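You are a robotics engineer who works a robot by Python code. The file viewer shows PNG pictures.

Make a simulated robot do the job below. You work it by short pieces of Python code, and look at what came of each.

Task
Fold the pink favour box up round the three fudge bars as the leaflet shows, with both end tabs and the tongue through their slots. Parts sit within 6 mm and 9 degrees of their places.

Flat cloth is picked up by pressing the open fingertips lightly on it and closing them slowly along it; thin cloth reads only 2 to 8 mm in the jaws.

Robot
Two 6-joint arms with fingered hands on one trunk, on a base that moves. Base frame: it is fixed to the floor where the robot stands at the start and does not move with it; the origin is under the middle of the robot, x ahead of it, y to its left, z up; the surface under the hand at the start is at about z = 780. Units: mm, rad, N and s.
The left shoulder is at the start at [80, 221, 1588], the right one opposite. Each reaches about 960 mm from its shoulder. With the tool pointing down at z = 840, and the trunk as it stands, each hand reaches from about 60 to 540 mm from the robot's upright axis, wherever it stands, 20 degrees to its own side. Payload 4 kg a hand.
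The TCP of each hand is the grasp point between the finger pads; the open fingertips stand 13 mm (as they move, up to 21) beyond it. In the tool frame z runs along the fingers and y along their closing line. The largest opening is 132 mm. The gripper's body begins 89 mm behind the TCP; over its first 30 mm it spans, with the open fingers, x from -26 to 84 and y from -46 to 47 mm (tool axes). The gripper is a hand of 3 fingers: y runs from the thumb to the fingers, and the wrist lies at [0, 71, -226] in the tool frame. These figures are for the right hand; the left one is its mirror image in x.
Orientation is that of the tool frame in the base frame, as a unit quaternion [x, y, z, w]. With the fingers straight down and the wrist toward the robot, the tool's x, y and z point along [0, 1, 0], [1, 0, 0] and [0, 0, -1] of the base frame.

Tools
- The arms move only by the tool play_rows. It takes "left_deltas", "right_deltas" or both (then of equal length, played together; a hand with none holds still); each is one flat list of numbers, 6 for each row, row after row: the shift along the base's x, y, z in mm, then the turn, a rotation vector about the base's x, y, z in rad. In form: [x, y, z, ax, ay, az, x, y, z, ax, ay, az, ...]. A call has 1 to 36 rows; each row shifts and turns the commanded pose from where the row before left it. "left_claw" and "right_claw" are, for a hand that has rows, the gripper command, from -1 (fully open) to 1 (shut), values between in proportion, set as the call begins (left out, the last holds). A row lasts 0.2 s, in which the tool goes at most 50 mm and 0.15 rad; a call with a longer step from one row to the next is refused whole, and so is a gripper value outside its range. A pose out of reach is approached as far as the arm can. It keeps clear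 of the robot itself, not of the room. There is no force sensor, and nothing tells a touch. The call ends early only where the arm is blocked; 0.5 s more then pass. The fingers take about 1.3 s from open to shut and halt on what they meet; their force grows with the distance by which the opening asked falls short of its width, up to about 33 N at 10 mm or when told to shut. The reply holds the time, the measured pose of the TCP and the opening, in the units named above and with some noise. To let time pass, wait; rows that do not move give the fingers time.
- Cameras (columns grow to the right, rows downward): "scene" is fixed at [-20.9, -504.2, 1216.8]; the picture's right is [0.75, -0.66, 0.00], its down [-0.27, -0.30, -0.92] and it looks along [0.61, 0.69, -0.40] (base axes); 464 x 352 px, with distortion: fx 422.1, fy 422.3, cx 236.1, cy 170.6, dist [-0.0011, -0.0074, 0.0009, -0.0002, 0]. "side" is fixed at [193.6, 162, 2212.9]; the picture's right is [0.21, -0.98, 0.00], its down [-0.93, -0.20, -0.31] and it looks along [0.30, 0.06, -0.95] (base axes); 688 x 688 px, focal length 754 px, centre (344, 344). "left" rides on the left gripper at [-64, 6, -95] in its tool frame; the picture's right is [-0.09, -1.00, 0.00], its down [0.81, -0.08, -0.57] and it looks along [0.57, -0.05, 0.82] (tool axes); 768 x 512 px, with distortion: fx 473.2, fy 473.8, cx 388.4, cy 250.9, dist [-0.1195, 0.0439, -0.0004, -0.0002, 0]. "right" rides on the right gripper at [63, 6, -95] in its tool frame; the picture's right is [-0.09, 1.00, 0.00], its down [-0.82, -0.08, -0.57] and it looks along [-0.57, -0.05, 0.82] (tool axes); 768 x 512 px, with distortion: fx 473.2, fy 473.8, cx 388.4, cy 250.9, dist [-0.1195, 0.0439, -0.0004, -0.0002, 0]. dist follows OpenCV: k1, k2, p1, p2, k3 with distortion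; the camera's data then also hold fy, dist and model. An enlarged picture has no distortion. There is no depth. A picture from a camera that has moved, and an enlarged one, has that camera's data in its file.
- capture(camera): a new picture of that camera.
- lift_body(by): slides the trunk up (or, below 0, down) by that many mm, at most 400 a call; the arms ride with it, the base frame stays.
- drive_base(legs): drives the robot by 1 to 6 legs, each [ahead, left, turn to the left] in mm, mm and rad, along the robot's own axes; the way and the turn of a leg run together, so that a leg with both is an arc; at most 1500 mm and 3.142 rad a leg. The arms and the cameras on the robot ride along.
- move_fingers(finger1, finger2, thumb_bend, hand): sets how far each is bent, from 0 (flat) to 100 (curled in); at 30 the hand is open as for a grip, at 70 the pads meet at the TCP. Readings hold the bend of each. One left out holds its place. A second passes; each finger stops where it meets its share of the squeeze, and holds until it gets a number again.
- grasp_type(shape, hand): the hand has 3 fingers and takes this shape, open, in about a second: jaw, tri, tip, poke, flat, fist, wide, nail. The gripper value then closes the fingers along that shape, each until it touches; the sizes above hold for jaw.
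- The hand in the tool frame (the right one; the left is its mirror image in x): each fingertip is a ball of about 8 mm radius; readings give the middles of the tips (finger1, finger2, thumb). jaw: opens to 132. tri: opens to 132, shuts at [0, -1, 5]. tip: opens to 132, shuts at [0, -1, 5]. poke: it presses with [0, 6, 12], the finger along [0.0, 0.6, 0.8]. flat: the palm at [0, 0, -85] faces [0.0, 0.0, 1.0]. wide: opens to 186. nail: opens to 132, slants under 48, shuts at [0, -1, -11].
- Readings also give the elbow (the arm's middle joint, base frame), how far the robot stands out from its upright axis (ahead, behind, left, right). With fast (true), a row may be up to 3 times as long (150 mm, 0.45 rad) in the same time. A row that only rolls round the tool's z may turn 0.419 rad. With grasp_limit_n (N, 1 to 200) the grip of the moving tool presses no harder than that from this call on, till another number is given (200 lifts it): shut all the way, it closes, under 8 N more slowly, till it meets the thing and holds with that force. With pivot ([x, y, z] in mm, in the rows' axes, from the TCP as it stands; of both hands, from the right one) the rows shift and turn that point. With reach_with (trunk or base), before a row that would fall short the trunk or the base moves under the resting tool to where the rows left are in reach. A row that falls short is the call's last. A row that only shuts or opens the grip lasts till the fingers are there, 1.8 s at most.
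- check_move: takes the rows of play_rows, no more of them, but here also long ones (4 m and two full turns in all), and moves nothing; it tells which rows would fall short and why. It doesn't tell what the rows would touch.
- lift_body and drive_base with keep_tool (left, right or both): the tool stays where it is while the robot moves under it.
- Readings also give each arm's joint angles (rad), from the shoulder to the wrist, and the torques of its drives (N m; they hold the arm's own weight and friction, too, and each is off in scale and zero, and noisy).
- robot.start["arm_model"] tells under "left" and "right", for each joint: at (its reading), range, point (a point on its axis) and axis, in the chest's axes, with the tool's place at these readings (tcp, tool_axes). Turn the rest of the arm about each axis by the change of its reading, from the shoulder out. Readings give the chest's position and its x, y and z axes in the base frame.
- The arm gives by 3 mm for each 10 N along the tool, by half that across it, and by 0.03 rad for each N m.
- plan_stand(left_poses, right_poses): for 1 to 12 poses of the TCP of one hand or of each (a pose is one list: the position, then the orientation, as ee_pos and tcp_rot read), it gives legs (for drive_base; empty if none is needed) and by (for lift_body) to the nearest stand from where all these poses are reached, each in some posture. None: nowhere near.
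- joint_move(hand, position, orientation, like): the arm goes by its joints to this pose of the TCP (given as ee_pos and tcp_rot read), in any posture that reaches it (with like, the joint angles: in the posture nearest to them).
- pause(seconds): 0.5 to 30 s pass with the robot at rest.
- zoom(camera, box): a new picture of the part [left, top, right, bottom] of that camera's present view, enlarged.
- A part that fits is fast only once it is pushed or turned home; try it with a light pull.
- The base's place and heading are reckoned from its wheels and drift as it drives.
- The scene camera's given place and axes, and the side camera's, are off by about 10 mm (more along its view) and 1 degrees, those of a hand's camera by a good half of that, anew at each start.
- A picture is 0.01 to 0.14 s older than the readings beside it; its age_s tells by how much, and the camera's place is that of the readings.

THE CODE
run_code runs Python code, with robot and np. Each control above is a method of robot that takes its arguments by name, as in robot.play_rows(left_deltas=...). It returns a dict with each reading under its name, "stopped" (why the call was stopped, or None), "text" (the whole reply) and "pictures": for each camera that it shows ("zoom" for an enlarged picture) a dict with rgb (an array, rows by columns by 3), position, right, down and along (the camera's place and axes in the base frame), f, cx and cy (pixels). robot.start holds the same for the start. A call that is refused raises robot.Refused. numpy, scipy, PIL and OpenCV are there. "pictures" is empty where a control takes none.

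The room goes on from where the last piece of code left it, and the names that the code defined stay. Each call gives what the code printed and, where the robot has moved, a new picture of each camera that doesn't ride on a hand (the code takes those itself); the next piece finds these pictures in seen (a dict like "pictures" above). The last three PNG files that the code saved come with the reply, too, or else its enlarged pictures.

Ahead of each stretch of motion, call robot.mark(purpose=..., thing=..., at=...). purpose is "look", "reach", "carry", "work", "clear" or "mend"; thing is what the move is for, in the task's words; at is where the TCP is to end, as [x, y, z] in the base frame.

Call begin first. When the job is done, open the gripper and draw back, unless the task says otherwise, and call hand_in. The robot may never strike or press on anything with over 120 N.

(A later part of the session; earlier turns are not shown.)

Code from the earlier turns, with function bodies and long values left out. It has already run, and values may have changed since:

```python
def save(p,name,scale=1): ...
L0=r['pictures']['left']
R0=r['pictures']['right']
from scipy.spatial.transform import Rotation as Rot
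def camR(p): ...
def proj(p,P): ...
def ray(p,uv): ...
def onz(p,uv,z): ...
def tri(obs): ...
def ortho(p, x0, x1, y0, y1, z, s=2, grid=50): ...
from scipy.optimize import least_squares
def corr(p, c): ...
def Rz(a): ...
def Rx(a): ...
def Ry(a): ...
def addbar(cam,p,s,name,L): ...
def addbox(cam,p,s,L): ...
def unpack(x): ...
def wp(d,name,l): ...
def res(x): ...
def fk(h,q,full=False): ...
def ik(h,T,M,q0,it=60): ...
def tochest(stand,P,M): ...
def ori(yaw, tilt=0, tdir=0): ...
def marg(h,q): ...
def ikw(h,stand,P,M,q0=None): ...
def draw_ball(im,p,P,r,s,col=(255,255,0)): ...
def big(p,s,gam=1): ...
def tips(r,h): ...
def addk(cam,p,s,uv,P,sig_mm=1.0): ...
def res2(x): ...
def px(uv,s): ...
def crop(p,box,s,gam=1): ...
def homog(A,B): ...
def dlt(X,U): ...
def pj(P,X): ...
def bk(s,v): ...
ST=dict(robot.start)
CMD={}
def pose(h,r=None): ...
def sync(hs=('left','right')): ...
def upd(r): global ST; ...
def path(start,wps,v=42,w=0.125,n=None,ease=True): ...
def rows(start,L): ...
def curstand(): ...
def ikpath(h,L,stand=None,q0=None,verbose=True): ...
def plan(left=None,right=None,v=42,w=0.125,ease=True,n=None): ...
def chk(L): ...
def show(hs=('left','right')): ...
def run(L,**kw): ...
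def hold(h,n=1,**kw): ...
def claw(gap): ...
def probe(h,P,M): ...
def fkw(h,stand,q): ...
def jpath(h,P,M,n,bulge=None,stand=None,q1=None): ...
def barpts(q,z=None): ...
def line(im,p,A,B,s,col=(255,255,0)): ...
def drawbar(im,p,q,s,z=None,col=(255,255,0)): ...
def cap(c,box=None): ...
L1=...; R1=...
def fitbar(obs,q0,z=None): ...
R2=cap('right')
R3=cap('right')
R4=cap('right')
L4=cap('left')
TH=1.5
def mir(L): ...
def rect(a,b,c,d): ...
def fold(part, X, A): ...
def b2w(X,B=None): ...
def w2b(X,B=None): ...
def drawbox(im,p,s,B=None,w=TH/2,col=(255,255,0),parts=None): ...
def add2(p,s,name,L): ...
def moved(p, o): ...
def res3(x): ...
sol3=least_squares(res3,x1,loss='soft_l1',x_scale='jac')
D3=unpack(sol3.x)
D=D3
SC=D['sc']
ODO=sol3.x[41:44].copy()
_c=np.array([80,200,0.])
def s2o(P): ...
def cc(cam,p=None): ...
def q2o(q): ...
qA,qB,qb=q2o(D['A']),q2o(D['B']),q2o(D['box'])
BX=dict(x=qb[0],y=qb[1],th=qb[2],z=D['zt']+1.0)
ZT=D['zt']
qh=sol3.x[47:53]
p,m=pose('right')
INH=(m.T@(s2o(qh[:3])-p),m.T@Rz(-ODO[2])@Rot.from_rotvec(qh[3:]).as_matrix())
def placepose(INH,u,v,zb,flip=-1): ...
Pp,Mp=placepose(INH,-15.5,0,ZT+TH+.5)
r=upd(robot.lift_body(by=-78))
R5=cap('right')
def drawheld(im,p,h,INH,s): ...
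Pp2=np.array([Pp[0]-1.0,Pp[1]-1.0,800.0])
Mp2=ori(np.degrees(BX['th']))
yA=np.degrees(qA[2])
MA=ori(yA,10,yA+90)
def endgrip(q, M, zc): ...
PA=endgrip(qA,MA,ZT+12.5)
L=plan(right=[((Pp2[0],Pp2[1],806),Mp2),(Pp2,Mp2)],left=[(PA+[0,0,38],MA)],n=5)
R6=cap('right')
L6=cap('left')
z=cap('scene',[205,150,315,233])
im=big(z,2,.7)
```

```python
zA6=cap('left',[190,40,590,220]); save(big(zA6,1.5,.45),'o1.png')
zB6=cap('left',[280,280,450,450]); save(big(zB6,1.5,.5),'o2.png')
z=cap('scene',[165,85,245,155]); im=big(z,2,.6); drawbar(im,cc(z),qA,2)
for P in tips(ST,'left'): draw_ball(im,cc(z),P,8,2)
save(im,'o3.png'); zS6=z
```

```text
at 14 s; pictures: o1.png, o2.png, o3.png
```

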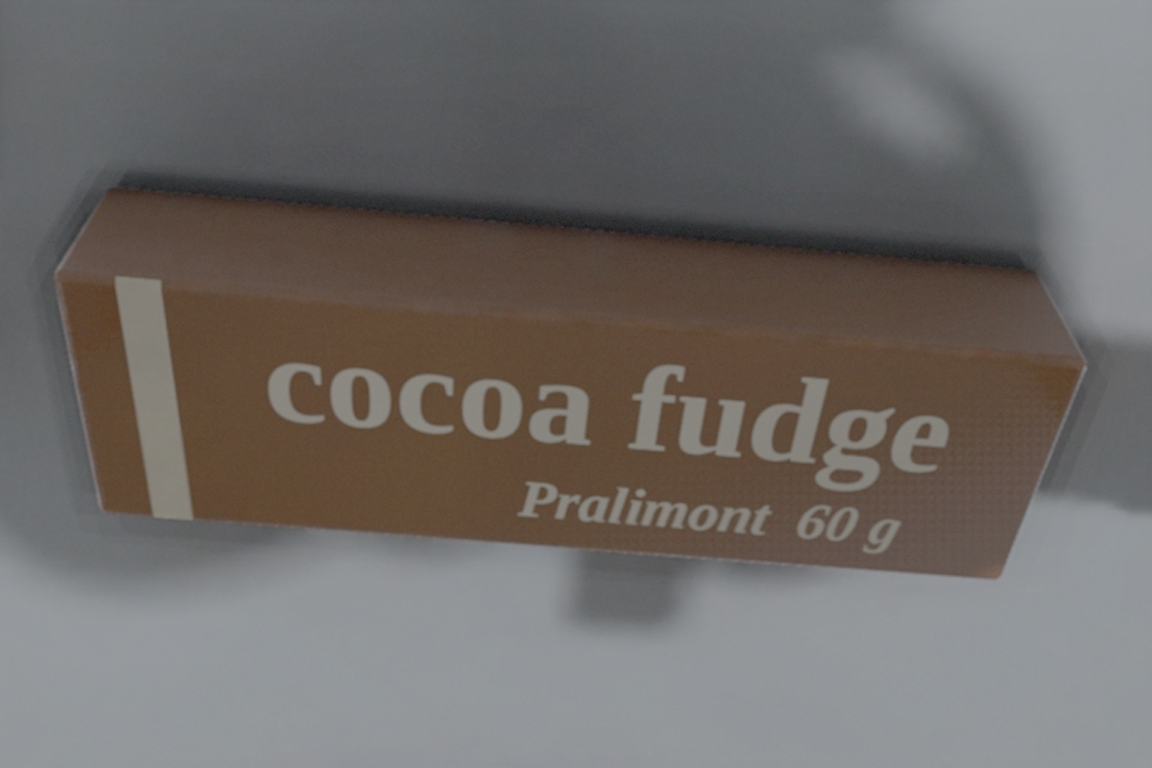

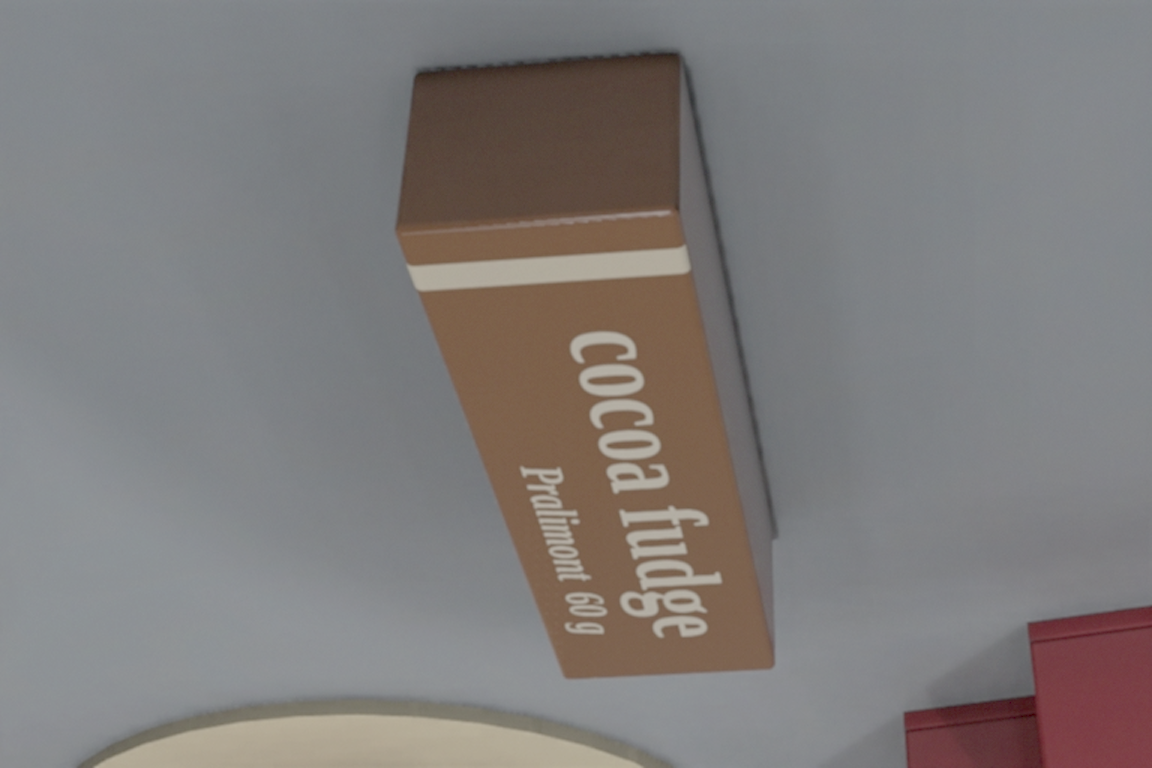

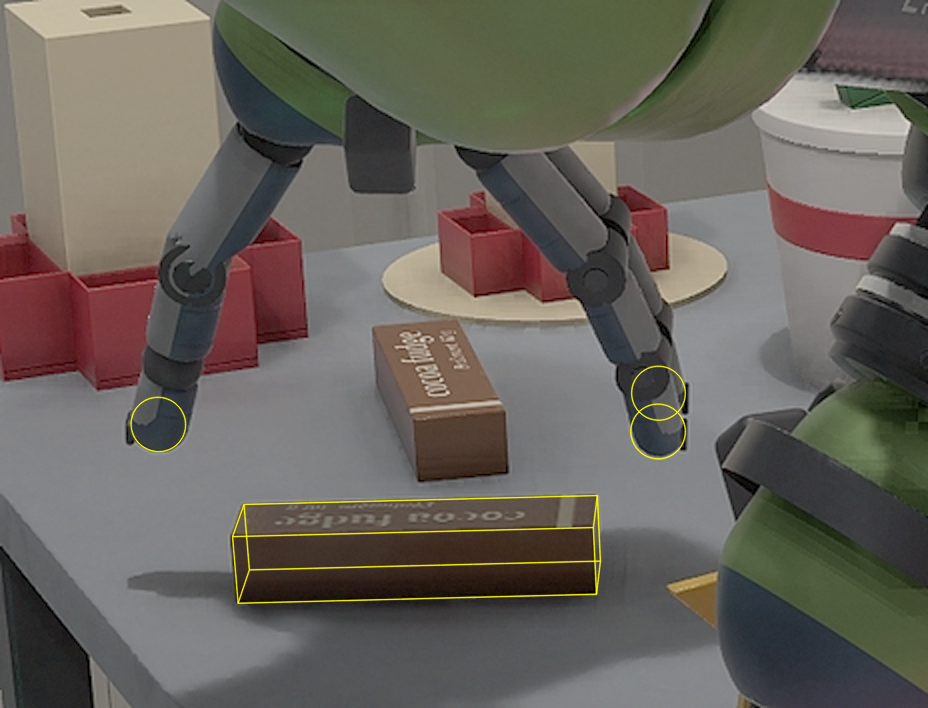

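```python
qA2,e=fitbar([(zA6,1.5,(55,272),(1,-1)),(zA6,1.5,(101,512),(1,1)),(zA6,1.5,(1087,360),(-1,-1)),(zA6,1.5,(998,580),(-1,1)),(zA6,1.5,(111,187),(1,-1,0)),(zA6,1.5,(1036,270),(-1,-1,0))],qA); print(qA,qA2,e)
qB2,e=fitbar([(zB6,1.5,(396,231),(1,1)),(zB6,1.5,(679,211),(1,-1)),(zB6,1.5,(775,668),(-1,-1)),(zB6,1.5,(565,679),(-1,1)),(zB6,1.5,(416,72),(1,1,0)),(zB6,1.5,(682,52),(1,-1,0))],qB); print(qB,qB2,e)
bd=np.degrees(BX['th'])
def bw(u,v,w): return b2w([u,v,w-1.0])   # w above the table
for P,M in [(bw(-25,-180,90),ori(bd,15,bd)),(bw(-15,-150,60),ori(bd,10,bd)),(bw(-15,-150,20),ori(bd,0,bd)),(bw(-30,-190,60),ori(bd+45,15,bd+45)),(bw(0,-150,20),ori(bd+90,0,bd)),(bw(0,-150,60),ori(bd+90,0,bd)),(bw(0,-80,80),ori(bd+90,20,bd+90)),(bw(0,-150,20),ori(bd-90,0,bd)),(bw(0,-70,80),ori(bd-90,0,bd))]:
    print(P,ikw('right',curstand(),P,M))
```

```text
[700.67 489.62  -0.73] [696.97 487.27  -0.73] [ 0.24  0.34  1.04 -1.1  -0.72  0.71  0.19 -1.12 -1.36  0.23  0.71  0.46]
[796.75 603.53  -2.09] [792.93 601.57  -2.09] [ 1.35 -0.95 -0.81 -0.29 -0.58  0.11  0.53 -0.65  1.21  0.4  -1.71  0.66]
[511.25 -62.41 870.62] (array([-0.12,  0.05,  0.  ,  1.65,  0.06, -2.01,  0.14]), np.float64(50.152863797422924))
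[526.9  -34.93 840.62] (array([-0.18,  0.15,  0.  ,  1.43,  0.1 , -2.01,  0.2 ]), np.float64(36.498818906186585))
[526.9  -34.93 800.62] (array([-0.16,  0.3 ,  0.  ,  1.08,  0.12, -2.01,  0.18]), np.float64(26.44382651200476))
[504.4  -71.25 840.62] (array([-0.11,  0.03,  0.  ,  1.58, -0.29, -1.95, -0.74]), np.float64(0.0034044136455547254))
[541.61 -37.85 800.62] (array([-0.34,  0.19,  0.  ,  1.24, -0.65, -1.68, -1.22]), np.float64(0.006576878655521133))
[541.61 -37.85 840.62] (array([-0.34,  0.16,  0.  ,  1.39, -0.67, -1.78, -1.3 ]), np.float64(0.0106517345669896))
[555.23  30.81 860.62] (array([-0.32,  0.15,  0.  ,  1.5 , -0.34, -1.75, -1.3 ]), np.float64(0.008470054164461076))
[541.61 -37.85 800.62] (array([-0.02,  0.11,  0.  ,  1.34,  0.7 , -1.47,  1.5 ]), np.float64(0.0006885103481248679))
[557.18  40.62 860.62] (array([-0.21,  0.11,  0.  ,  1.51,  0.68, -1.48,  1.76]), np.float64(0.030356835876075364))
at 14 s; pictures: none, as the robot has not moved
```

```python
robot.mark(purpose='clear',thing='first fudge bar',at=[float(x) for x in bw(-45,-245,85)])
hold('right',1,right_claw=claw(50))
yA=np.degrees(qA2[2]); MA=ori(yA,10,yA+90); PA=endgrip(qA2,MA,ZT+12.5)
L=plan(right=[(bw(-15,-3,45),ori(bd+3,10,bd)),(bw(-17,-40,65),ori(bd+15,20,bd+10)),(bw(-45,-245,85),ori(bd+59,25,bd+45))],left=[(PA+[0,0,22],MA),(PA,MA)]); chk(L)
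```

```text
right [553.3 114.9 800.3] err [-1.45  0.58  0.3 ] rot err [0.1  0.23 0.19] gap 49.0 tips [[12.1, 32.9, 5.0], [-11.6, 31.6, 5.0], [-0.4, -34.1, 4.2]] q [-0.449, 0.457, 0.0, 0.85, 0.304, -1.939, 0.459]
left n 11 ik err 0.0 q min [ 0.22  0.42  0.82 -0.59 -1.83 -0.72] max [ 0.22  0.46  0.99 -0.57 -1.72 -0.64]
right n 11 ik err 0.0 q min [-0.49 -0.12  0.98 -0.29 -1.98 -1.12] max [ 0.09  0.4   1.81  0.28 -1.72  0.48]
every row is in reach
left fingertips at the last pose, as now bent (base frame): [[744.0, 428.0, 791.0], [760.0, 445.0, 795.0], [641.0, 536.0, 793.0]]
right fingertips at the last pose, as now bent (base frame): [[491.0, -91.0, 872.0], [508.0, -108.0, 875.0], [460.0, -145.0, 848.0]]
at 15 s; pictures: scene, side
```

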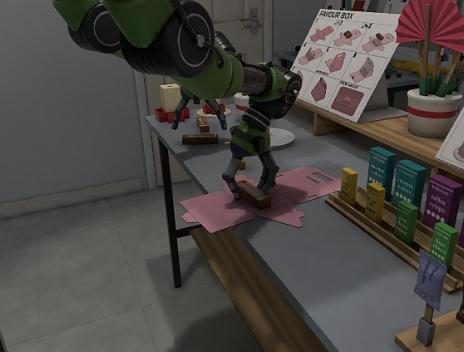

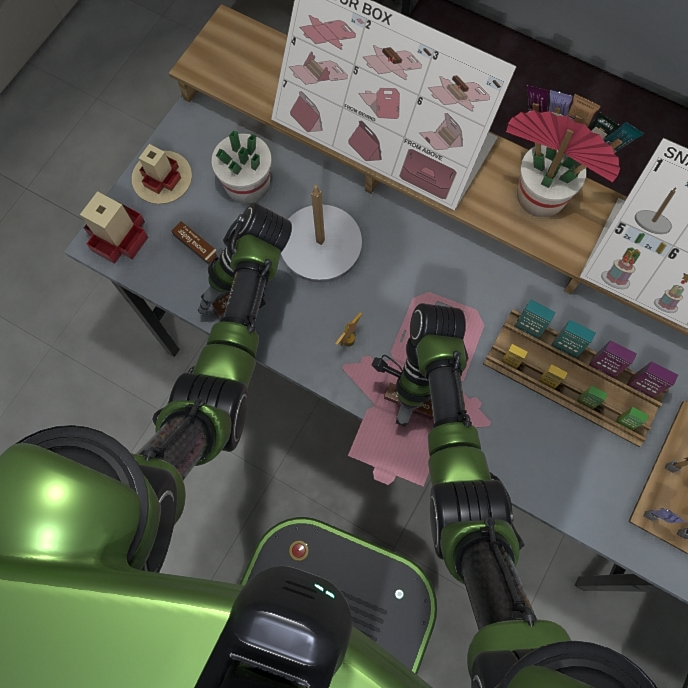

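```python
robot.mark(purpose='reach',thing='second fudge bar',at=[float(x) for x in PA])
run(L)
L7=cap('left'); im=big(L7,1.4,.6); drawbar(im,cc(L7),qA2,1.4)
for P in tips(ST,'left'): draw_ball(im,cc(L7),P,8,1.4)
save(im,'o1.png')
z=cap('side',[360,345,475,460]); im=big(z,1.4,.8); drawbox(im,cc(z),1.4); drawbar(im,cc(z),(*b2w([-15.5,0,0])[:2],BX['th']-np.pi/2),1.4,ZT+TH,(0,255,255)); save(im,'o2.png'); zS7=z
```

```text
left [695.8 485.6 797.1] err [-0.86 -0.88 -0.55] rot err [ 0.03 -0.16 -0.21] gap 131.7 tips [[-12.1, 74.0, 4.6], [12.1, 73.5, 4.6], [-0.8, -74.5, 3.9]] q [0.208, 0.452, 0.0, 0.841, -0.571, -1.728, -0.646]
right [ 478.6 -122.2  863.5] err [-0.38  0.07 -2.12] rot err [ 0.07  0.19 -0.1 ] gap 50.0 tips [[12.7, 33.1, 4.8], [-11.8, 33.5, 4.7], [-0.4, -34.1, 4.2]] q [0.098, -0.124, 0.0, 1.812, -0.29, -1.717, -1.131]
at 18 s; pictures: scene, side, o1.png, o2.png
```

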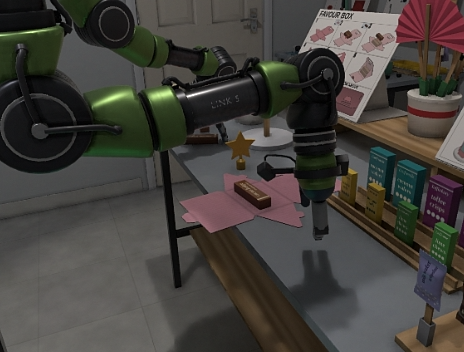

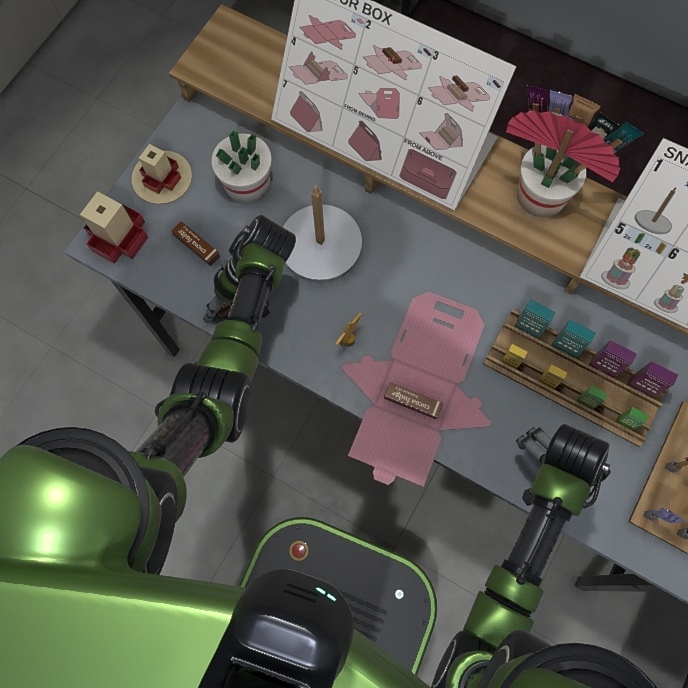

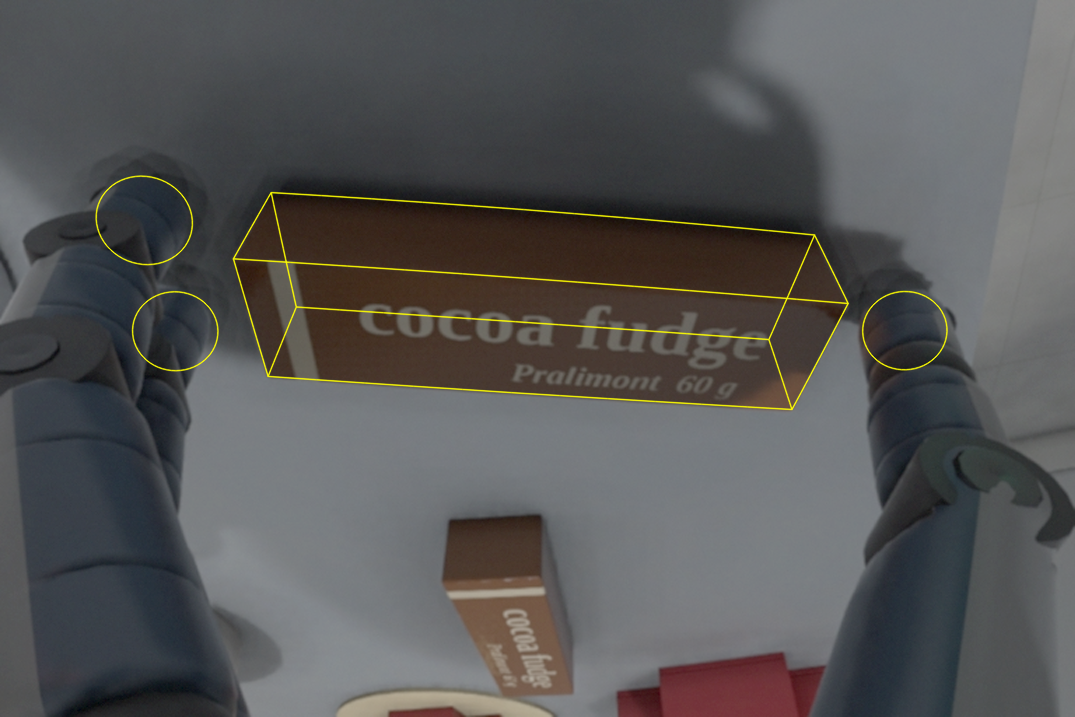

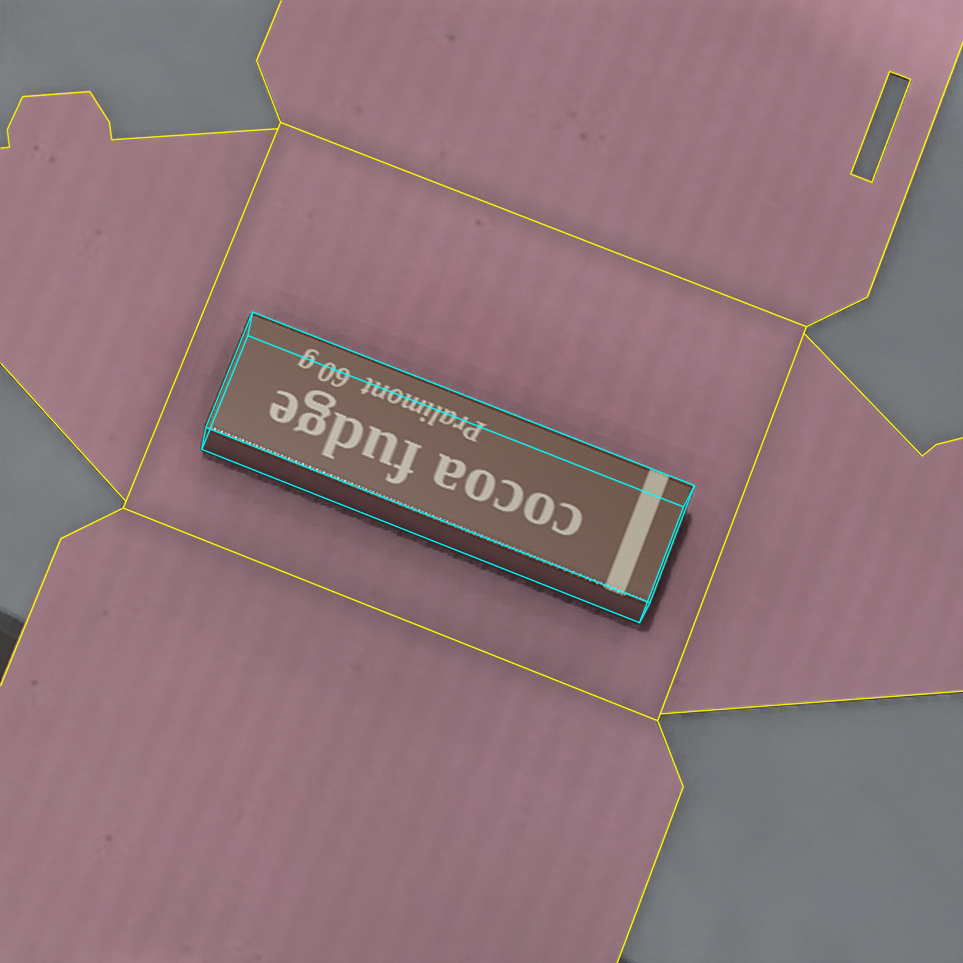

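```python
run({'left':[(CMD['left'][0]+[0.8,0.9,0.3],CMD['left'][1])]*6},left_claw=1,grasp_limit_n=10)
L8=cap('left'); im=big(L8,1.4,.6); drawbar(im,cc(L8),qA2,1.4)
for P in tips(ST,'left'): draw_ball(im,cc(L8),P,8,1.4)
save(im,'o1.png')
```

```text
left [698.2 486.6 797.9] err [ 0.74 -0.78 -0.05] rot err [-0.12 -0.1  -0.21] gap 105.5 tips [[-12.1, 60.9, 5.5], [12.2, 59.6, 6.4], [-0.2, -60.6, 4.1]] q [0.209, 0.457, 0.0, 0.834, -0.571, -1.723, -0.646]
at 20 s; pictures: scene, side, o1.png
```

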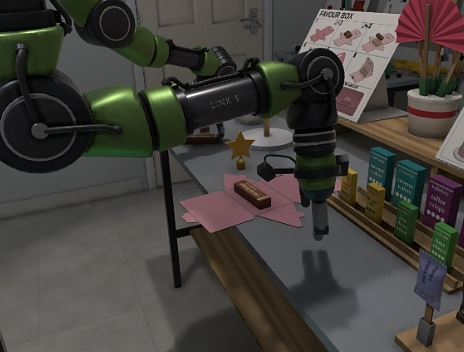

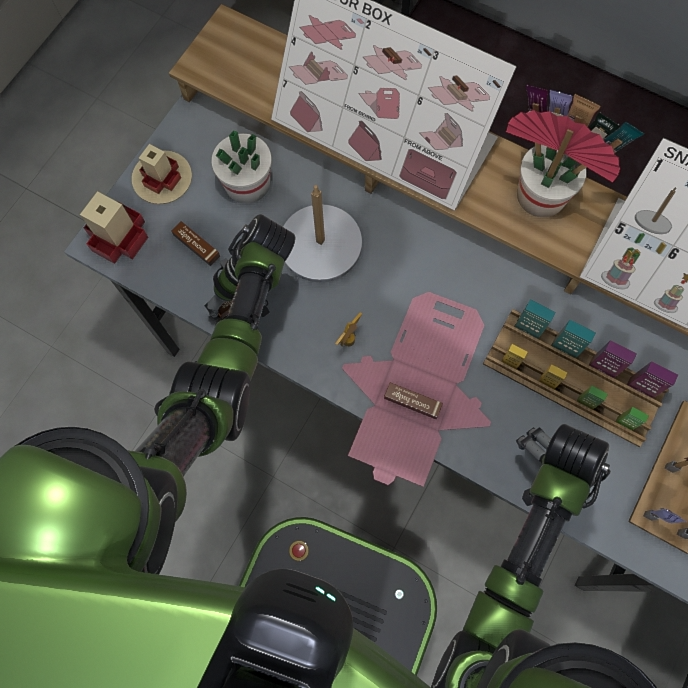

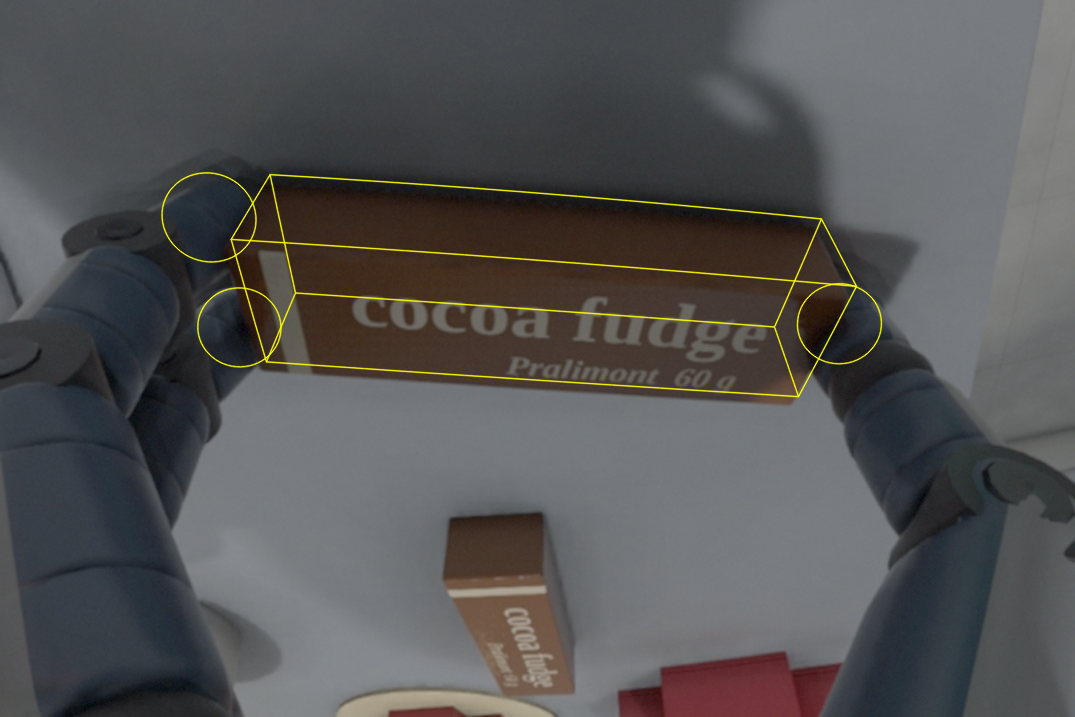

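```python
qA3,e=fitbar([(L8,1.4,(228,249),(1,-1)),(L8,1.4,(263,369),(1,1)),(L8,1.4,(792,404),(-1,1))],qA2); print(qA3,e)
p,m=pose('left'); INA=(m.T@(np.array([qA3[0],qA3[1],ZT])-p),m.T@Rz(qA3[2])); print(INA)
Pp,Mp=placepose(INA,16.2,-1,ZT+2.0); print(Pp)
Ph=Pp+[0,0,32]+Rz(BX['th'])@[3,0,0]
L=plan(left=[(CMD['left'][0]+[-3,-3,45],ori(yA,12,yA+85)),((630,420,895),ori(-58,23,20)),((570,290,920),ori(-80,30,0)),((572,160,895),ori(-97,22,-9)),(Ph,Mp)],v=45); chk(L)
```

```text
[699.06 488.3   -0.73] [ 0.45  0.08  0.63 -0.27 -1.19 -0.86]
(array([-1.19, -0.55, 17.33]), array([[ 0.  ,  0.98,  0.17],
       [ 1.  , -0.  ,  0.  ],
       [ 0.  ,  0.17, -0.98]]))
[584.6  105.02 799.9 ]
left n 14 ik err 0.0 q min [-0.64 -0.17  0.99 -0.78 -1.87 -0.91] max [ 0.21  0.4   1.92 -0.59 -1.76 -0.69]
every row is in reach
left fingertips at the last pose, as now bent (base frame): [[565.0, 47.0, 824.0], [588.0, 42.0, 828.0], [600.0, 163.0, 827.0]]
at 20 s; pictures: scene, side
```

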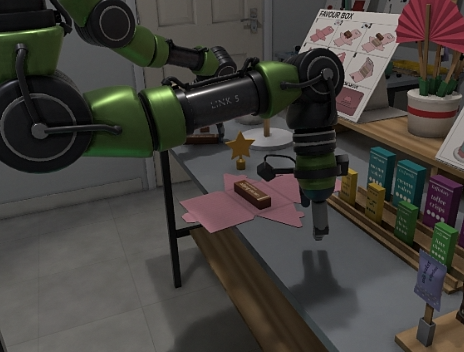

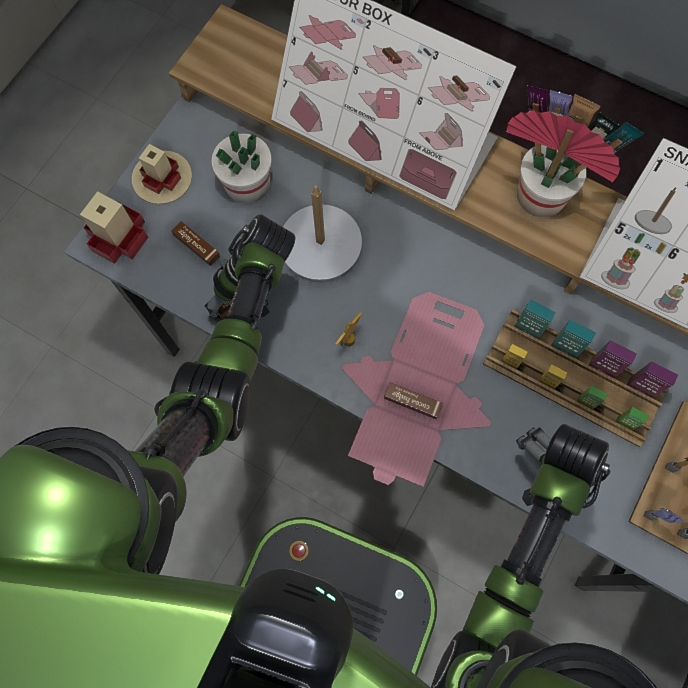

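```python
def seg(a,b,r,n=8): return [(*p,r) for p in np.linspace(a,b,n)]
def handS(h,tp=None):
    tp=np.array(ST[h+'_fingertips'] if tp is None else tp,float); S=[]
    for t,th in zip(tp,(0,0,1)):
        a=np.clip(abs(t[1]),8,80)
        kn=[t[0],-(43+(a-8)*.33),-40] if th else [t[0],41+(a-8)*.23,-42]
        bs=[t[0],-40,-86] if th else [t[0],22,-88]
        S+=seg(t,kn,10.5,6)+seg(kn,bs,13,6)
    sx=1 if h=='right' else -1
    S+=[(0,-8,-125,45),(0,5,-145,50)]+seg((0,20,-165),(0,71,-226),48,4)+[(0,71,-226,68)]+seg((sx*40,6,-115),(sx*68,6,-103),12,3)+[(sx*68,6,-103,22)]
    return np.array(S)
def handW(h,P,M,tp=None):
    S=handS(h,tp); return np.c_[S[:,:3]@M.T+P,S[:,3]]
_sp=[s2o(p) for p in[(650.2,255.3,883.5),(614.7,270.8,855.4),(684.7,236.8,854.9),(627.4,263.6,808.8),(670.7,242.3,809)]]; _sc=np.mean(_sp,0)
STAR=np.array(sum([[(*(p+(_sc-p)*t),3+6*t) for t in np.linspace(0,1,10)] for p in _sp],[])+seg([*_sc[:2],781],[*_sc[:2],806],12,4))
OBS={'star':STAR,'pole':np.array(seg(s2o((843,351,780)),s2o((843,351,1020)),12,20)),
 'yellow':np.array(seg(s2o((665,-61,790)),s2o((665,-61,862)),22,6)+seg(s2o((642,-130,790)),s2o((642,-130,862)),22,6)),'teal':np.array(seg(s2o((739,-84,790)),s2o((739,-84,885)),34,6)),
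 'rack':np.array(seg(s2o((658,-18,790)),s2o((560,-322,790)),14,30)+seg(s2o((658,-18,790)),s2o((765,-52,800)),14,12))}
def dist(A,B): return (np.linalg.norm(A[:,None,:3]-B[None,:,:3],axis=2)-A[:,None,3]-B[None,:,3]).min()
def clear(L,tp={},extra=None):
    for h in L:
        o={k:min(dist(handW(h,P,M,tp.get(h)),v) for P,M in L[h]) for k,v in {**OBS,**(extra or {})}.items()}
        oh='left' if h=='right' else 'right'
        o['other']=min(dist(handW(h,P,M,tp.get(h)),handW(oh,*(L[oh][i] if oh in L else CMD[oh]),tp.get(oh))) for i,(P,M) in enumerate(L[h]))
        print(h,'clear',{k:round(float(v)) for k,v in o.items()})
    return o
o=clear(L)
if min(o.values())>15:
    robot.mark(purpose='carry',thing='second fudge bar',at=[float(x) for x in Pp])
    run(L)
    def held(h,INH):
        P,M=pose(h); return P+M@INH[0],M@INH[1]
    L9=cap('left'); im=big(L9,1.4,.7); drawbox(im,cc(L9),1.4); drawbar(im,cc(L9),(*b2w([-15.5,0,0])[:2],BX['th']-np.pi/2),1.4,ZT+2,(0,255,255)); drawheld(im,cc(L9),'left',INA,1.4); save(im,'o1.png')
    z=cap('scene',[205,145,315,228]); im=big(z,2,.7); drawbox(im,cc(z),2); drawheld(im,cc(z),'left',INA,2); save(im,'o2.png')
```

```text
left clear {'star': 49, 'pole': 63, 'yellow': 97, 'teal': 154, 'rack': 77, 'other': 63}
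left [586.8 104.9 831.8] err [-0.74  0.47 -0.1 ] rot err [-0.19  0.29 -0.14] gap 104.1 tips [[-12.1, 60.9, 5.5], [12.2, 59.6, 6.4], [-0.2, -60.6, 4.1]] q [-0.63, 0.309, 0.0, 1.164, -0.649, -1.763, -0.913]
at 24 s; pictures: scene, side, o1.png, o2.png
```

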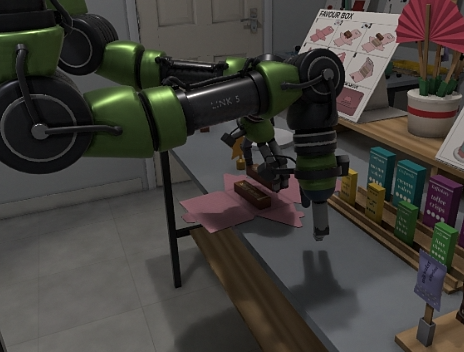

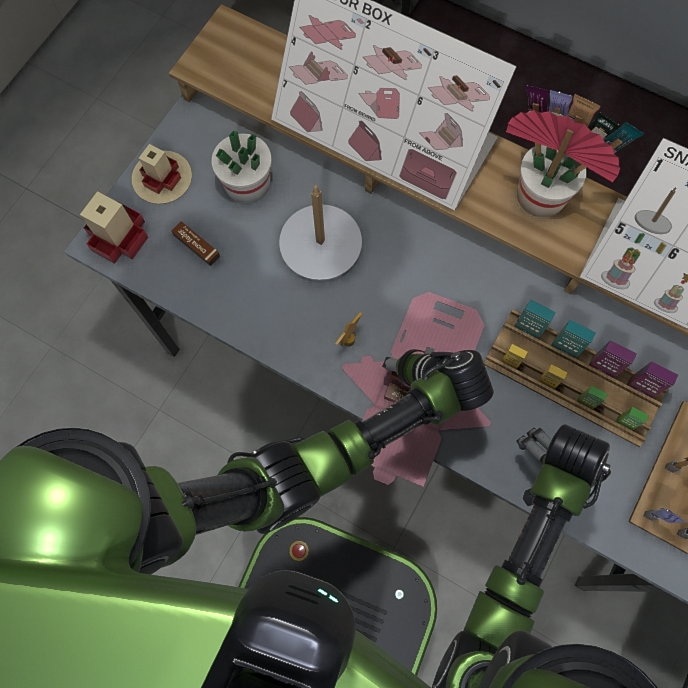

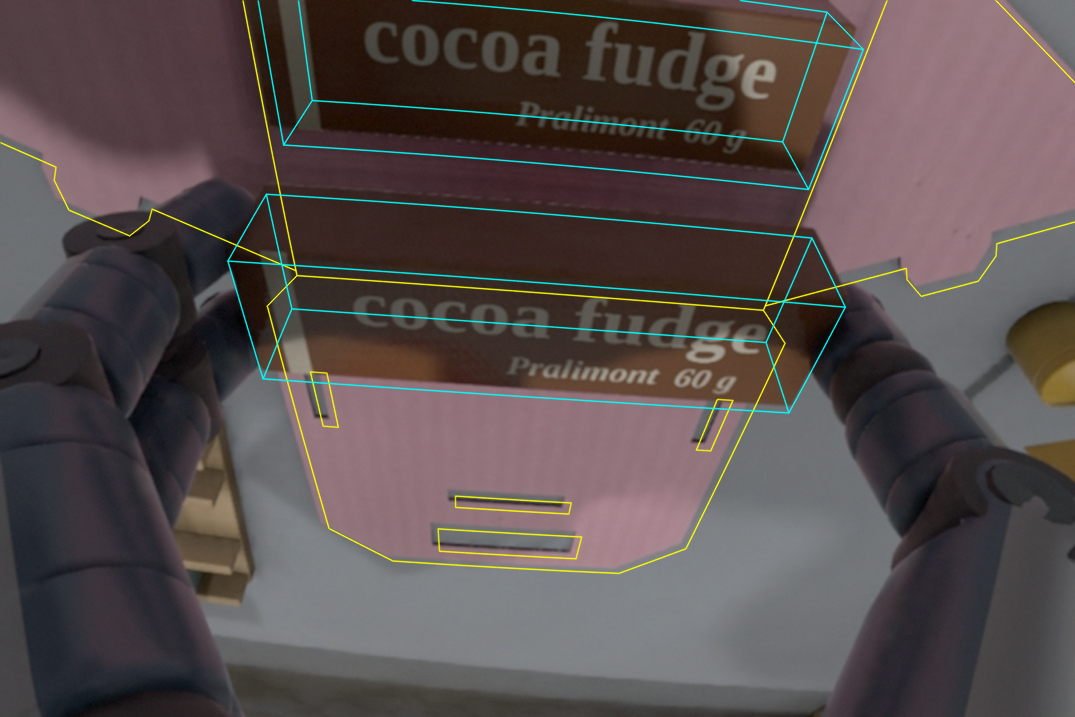

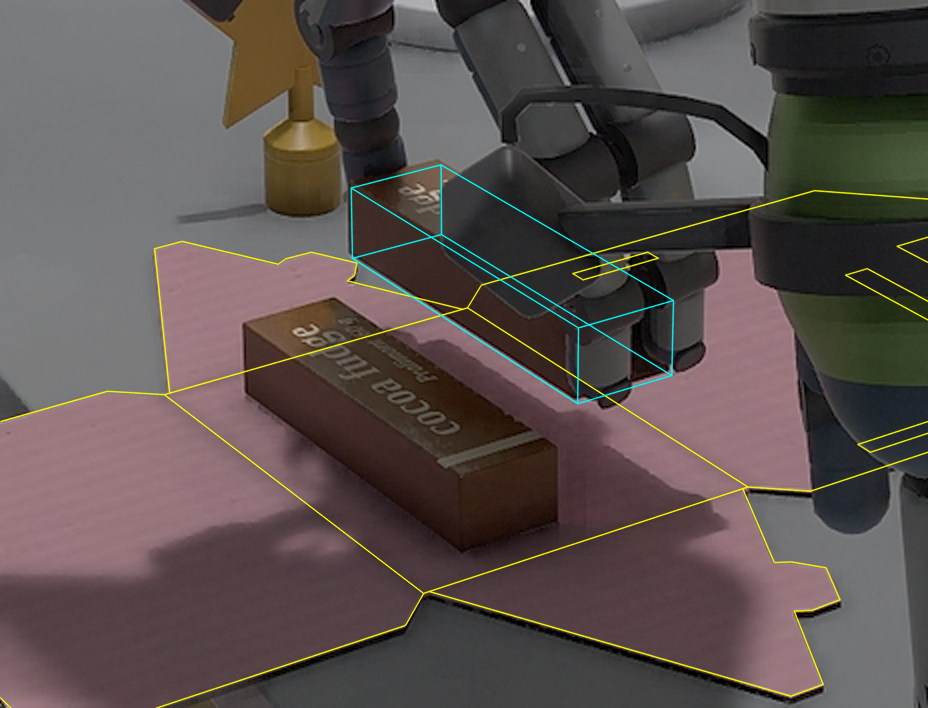

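```python
for i in range(5):
    r=robot.capture(camera='left'); print([k for k in r if k not in('pictures','text')][:4],r.get('left_ee_pos'),r['pictures']['left']['position'],r['pictures']['left']['along'])
P,M=pose('left'); print(P+M@[-64,6,-95])
print(r['text'])
```

```text
['stopped', 'taken'] None [508.  115.3 912.9] [ 0.7  -0.09 -0.71]
['stopped', 'taken'] None [508.  115.3 912.9] [ 0.7  -0.09 -0.71]
['stopped', 'taken'] None [508.  115.3 912.9] [ 0.7  -0.09 -0.71]
['stopped', 'taken'] None [508.  115.3 912.9] [ 0.7  -0.09 -0.71]
['stopped', 'taken'] None [508.  115.3 912.9] [ 0.7  -0.09 -0.71]
[508.18 115.44 914.66]
taken
at 24 s; pictures: none, as the robot has not moved
```

```python
for nm,p,T in [('L0',L0,(728.8,221.1,1055.2)),('L1',L1,(556.7,387.7,1048.7)),('L4',L4,(705.7,477.1,1008.9)),('L6',L6,(700,489.3,836.5)),('L7',L7,(695.8,485.6,797.1)),('L8',L8,(698.2,486.6,797.9)),('L9',L9,(586.8,104.9,831.8)),
  ('R0',R0,(625,-73.3,1025)),('R1',R1,(448.5,-231,835.8)),('R2',R2,(490.2,-142.8,834.8)),('R3',R3,(488.7,-142.5,798.4)),('R4',R4,(556.7,108.9,892.2)),('R5',R5,(555.3,106.8,814.5)),('R6',R6,(553.2,114.9,800.2))]:
    print(nm,camR(p)@(np.array(T)-p['position']),p['position'])
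zz=cap('left',[150,0,650,330]); save(big(zz,1.5,.5),'o1.png')
```

```text
L0 [ -0.02  -2.89 114.1 ] [ 688.5  158.2 1141.5]
L1 [  0.96  -2.38 113.34] [ 496.6  318.1 1115. ]
L4 [  1.22  -2.64 113.02] [ 633.7  421.1 1075.7]
L6 [ -0.08  -1.   113.61] [650.8 426.5 917.4]
L7 [  0.96  -2.19 114.49] [647.5 422.3 879.4]
L8 [  0.18  -2.92 113.41] [650.  424.9 880. ]
L9 [ -0.06  -0.94 113.55] [508.  115.3 912.9]
R0 [  0.59  -2.8  112.76] [ 630.6  -10.9 1118.8]
R1 [  0.07  -1.39 114.08] [ 465.2 -169.   930.1]
R2 [  1.63  -3.45 114.5 ] [506.9 -81.3 930. ]
R3 [ -0.73  -1.55 112.57] [508.  -81.6 891.1]
R4 [  0.12  -1.05 113.38] [575.6 170.5 985.5]
R5 [  0.63  -2.96 114.62] [573.4 167.3 910.2]
R6 [  0.42  -1.98 114.76] [571.2 176.6 895.3]
at 24 s; pictures: o1.png
```

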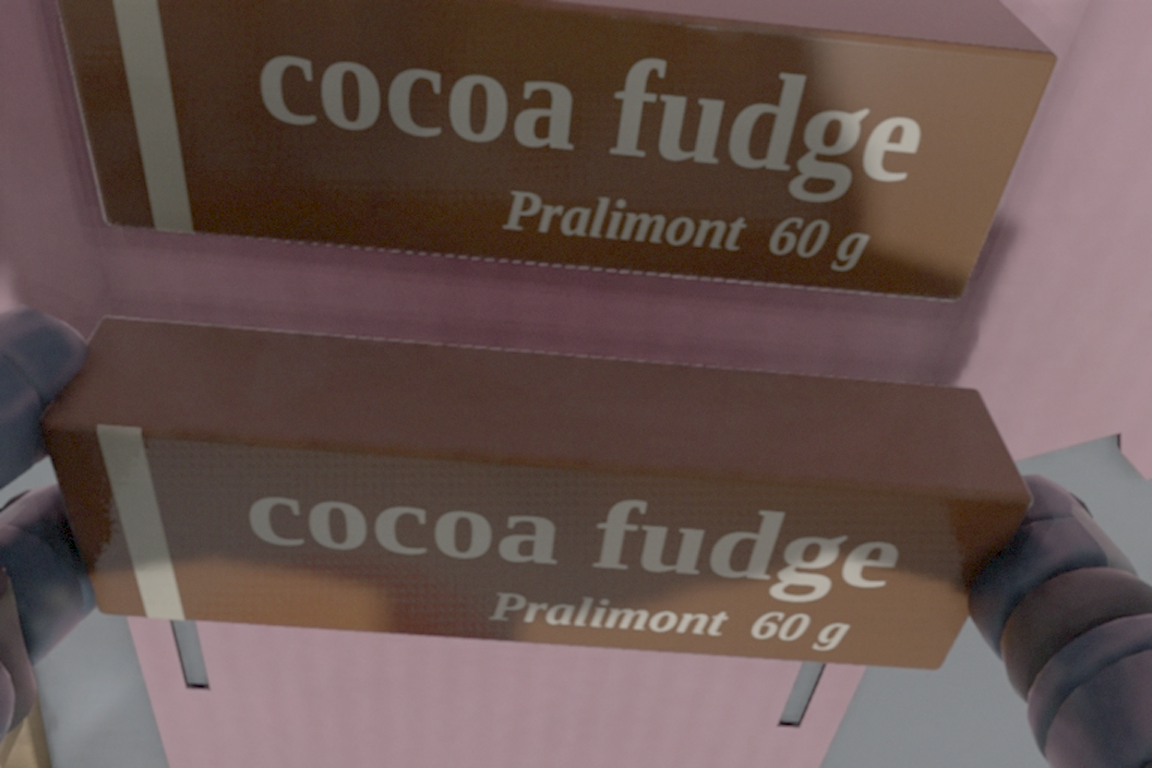

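```python
def fitbar4(obs,q0):
    def f(q):
        return np.concatenate([proj(cc(p),Rz(q[2])@(np.array(l if len(l)==3 else (*l,1))*D['dim']*[.5,.5,1])+[q[0],q[1],q[3]])-px(uv,s) for p,s,uv,l in obs])
    o=least_squares(f,q0,x_scale=[1,1,.01,1]); return o.x,o.fun
q1,e1=fitbar4([(zz,1.5,(103,224),(1,1)),(zz,1.5,(961,299),(-1,1)),(zz,1.5,(1056,54),(-1,-1))],[555,112,-1.76,782.6])
q2,e2=fitbar4([(zz,1.5,(41,421),(1,-1)),(zz,1.5,(99,613),(1,1)),(zz,1.5,(940,669),(-1,1)),(zz,1.5,(1033,497),(-1,-1)),(zz,1.5,(103,316),(1,-1,0)),(zz,1.5,(977,389),(-1,-1,0))],[585,105,-1.76,814])
for q,e in((q1,e1),(q2,e2)): print(w2b([q[0],q[1],q[3]]),np.degrees(q[2]-BX['th']),e)
```

```text
[-19.18  -2.71   1.  ] -89.95659503934628 [ 0.15  0.36 -1.67 -0.32  1.27 -0.05]
[16.36 -0.73 32.49] -90.02384022887584 [-0.88 -0.34  0.71 -0.1  -0.67  0.09 -0.06 -0.03  0.36  0.44  0.66 -0.  ]
at 24 s; pictures: none, as the robot has not moved
```

```python
d=Rz(BX['th'])@np.array([-3.8,-3.0,0]); P0,M0=CMD['left']
L=plan(left=[(P0+d*.7+[0,0,-10],M0),(P0+d+[0,0,-25],M0),(P0+d+[0,0,-31.3],M0)],n=5)
run(L)
zz=cap('left',[150,0,650,330]); save(big(zz,1.5,.5),'o1.png')
z=cap('scene',[205,145,315,228]); im=big(z,2,.7); drawbar(im,cc(z),(*b2w([15.5,0,0])[:2],BX['th']-np.pi/2),2,ZT+2,(0,255,255)); save(im,'o2.png')
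```

```text
left [583.7 101.8 801. ] err [ 0.47 -0.43  0.4 ] rot err [-0.19  0.29 -0.14] gap 104.1 tips [[-12.1, 60.9, 5.5], [12.2, 59.6, 6.4], [-0.2, -60.6, 4.1]] q [-0.641, 0.335, 0.0, 1.031, -0.637, -1.684, -0.84]
at 25 s; pictures: scene, side, o1.png, o2.png
```

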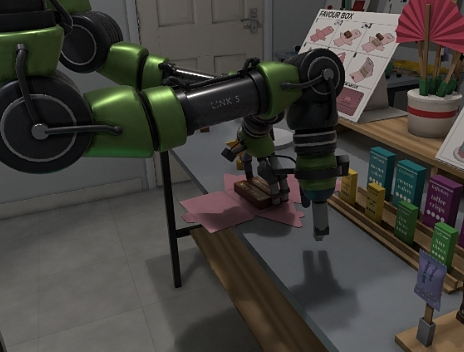

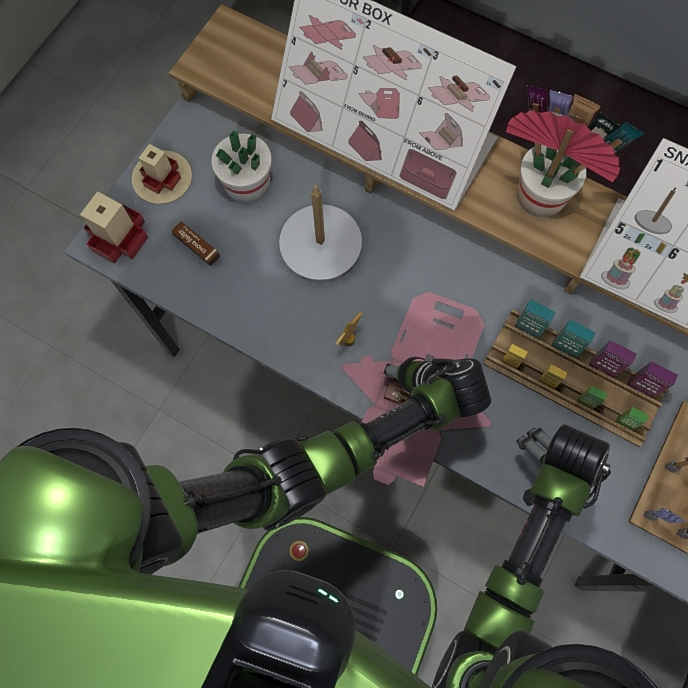

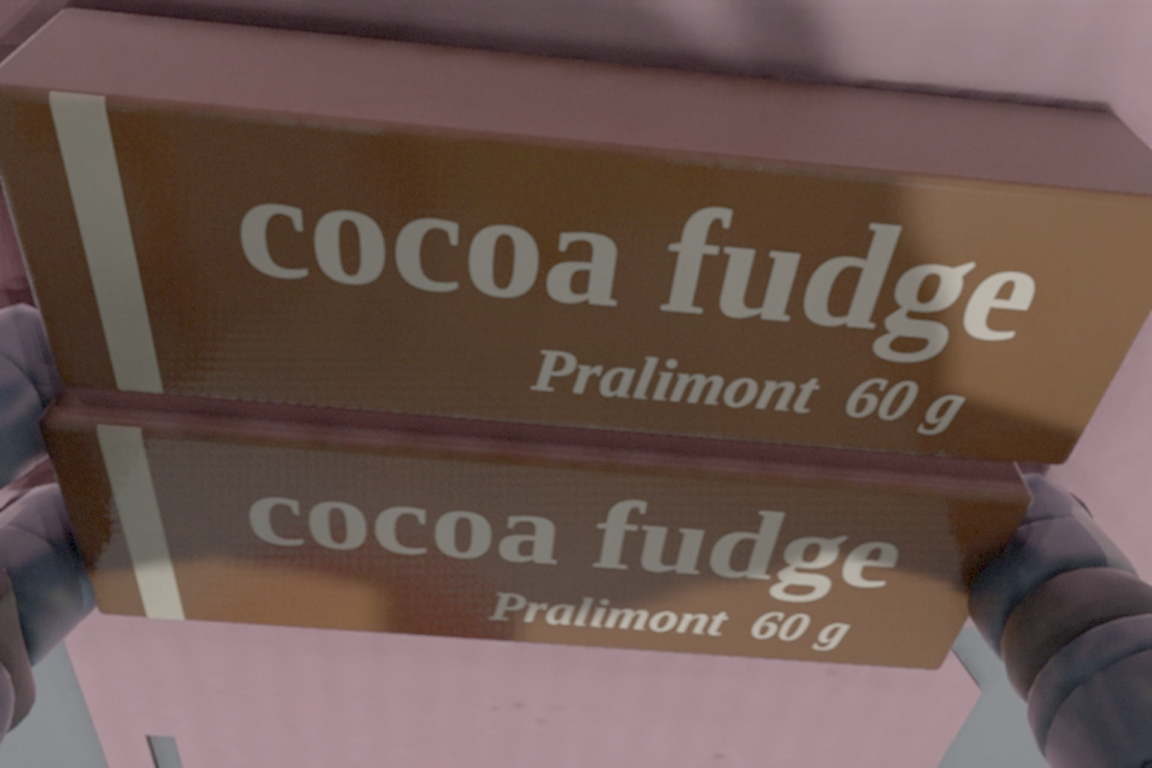

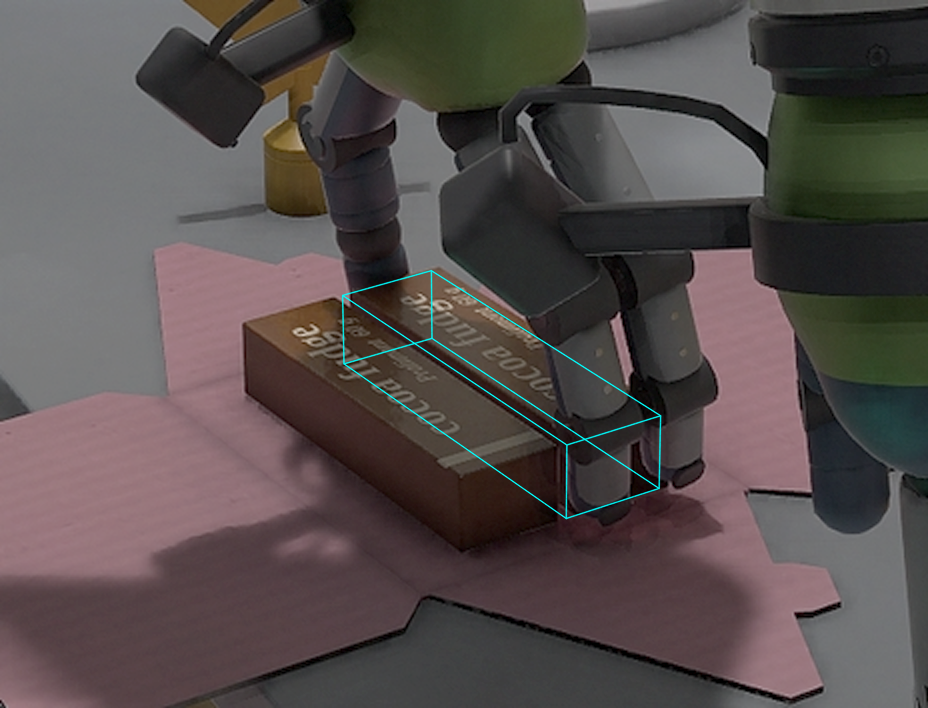

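```python
q1,e1=fitbar4([(zz,1.5,(63,388),(1,1)),(zz,1.5,(1066,465),(-1,1)),(zz,1.5,(68,7),(1,-1,0)),(zz,1.5,(1109,103),(-1,-1,0))],[555,112,-1.76,782.6])
q2,e2=fitbar4([(zz,1.5,(41,421),(1,-1)),(zz,1.5,(99,613),(1,1)),(zz,1.5,(940,669),(-1,1)),(zz,1.5,(1033,497),(-1,-1))],[585,105,-1.76,784])
for q,e in((q1,e1),(q2,e2)): print(w2b([q[0],q[1],q[3]]),np.degrees(q[2]-BX['th']),e)
P0,M0=CMD['left']
run({'left':[(P0+Rz(BX['th'])@[-0.8,0,-1.0],M0)]})
yB=np.degrees(qB2[2]); MB=ori(yB,10,yB+90); PB=endgrip(qB2,MB,ZT+13)
P0=CMD['left'][0]
L=plan(left=[(P0+[0,0,42],M0),((575,165,897),ori(-102,22,-12)),((610,300,935),ori(-108,26,-15)),((760,545,885),ori(yB,14,yB+90)),(PB+[0,0,36],MB)],v=46); chk(L)
OPEN=[[-12.1,74,4.6],[12.1,73.5,4.6],[-0.8,-74.5,3.9]]
OBS['lantern']=np.array(seg(s2o((783,767,800)),s2o((783,767,880)),45,5)+[(*s2o((783,767,790)),72)]); OBS['pot']=np.array(seg(s2o((965,555,800)),s2o((965,555,900)),62,5))
o=clear(L,{'left':OPEN})
```

```text
[-19.19  -2.42  -0.04] -89.65530953680043 [ 0.16 -3.49 -1.55 -5.07 -2.79  3.59  4.25  4.54]
[13.69 -4.75  2.19] -89.96001225511442 [-0.67 -0.19  0.94  0.03 -0.39  0.18  0.21  0.02]
left [583.4 101.6 800.1] err [ 0.95 -0.79  0.5 ] rot err [-0.19  0.29 -0.14] gap 104.1 tips [[-12.1, 60.9, 5.5], [12.2, 59.6, 6.4], [-0.2, -60.6, 4.1]] q [-0.641, 0.337, 0.0, 1.026, -0.637, -1.682, -0.838]
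left n 16 ik err 0.0 q min [-0.65 -0.16  0.86 -0.81 -1.82 -2.13] max [ 0.5   0.5   1.95 -0.43 -0.79 -0.89]
every row is in reach
left fingertips at the last pose, as now bent (base frame): [[753.0, 554.0, 826.0], [773.0, 542.0, 830.0], [823.0, 653.0, 830.0]]
left clear {'star': 43, 'pole': 136, 'yellow': 91, 'teal': 152, 'rack': 74, 'lantern': 35, 'pot': 105, 'other': 59}
at 26 s; pictures: scene, side
```

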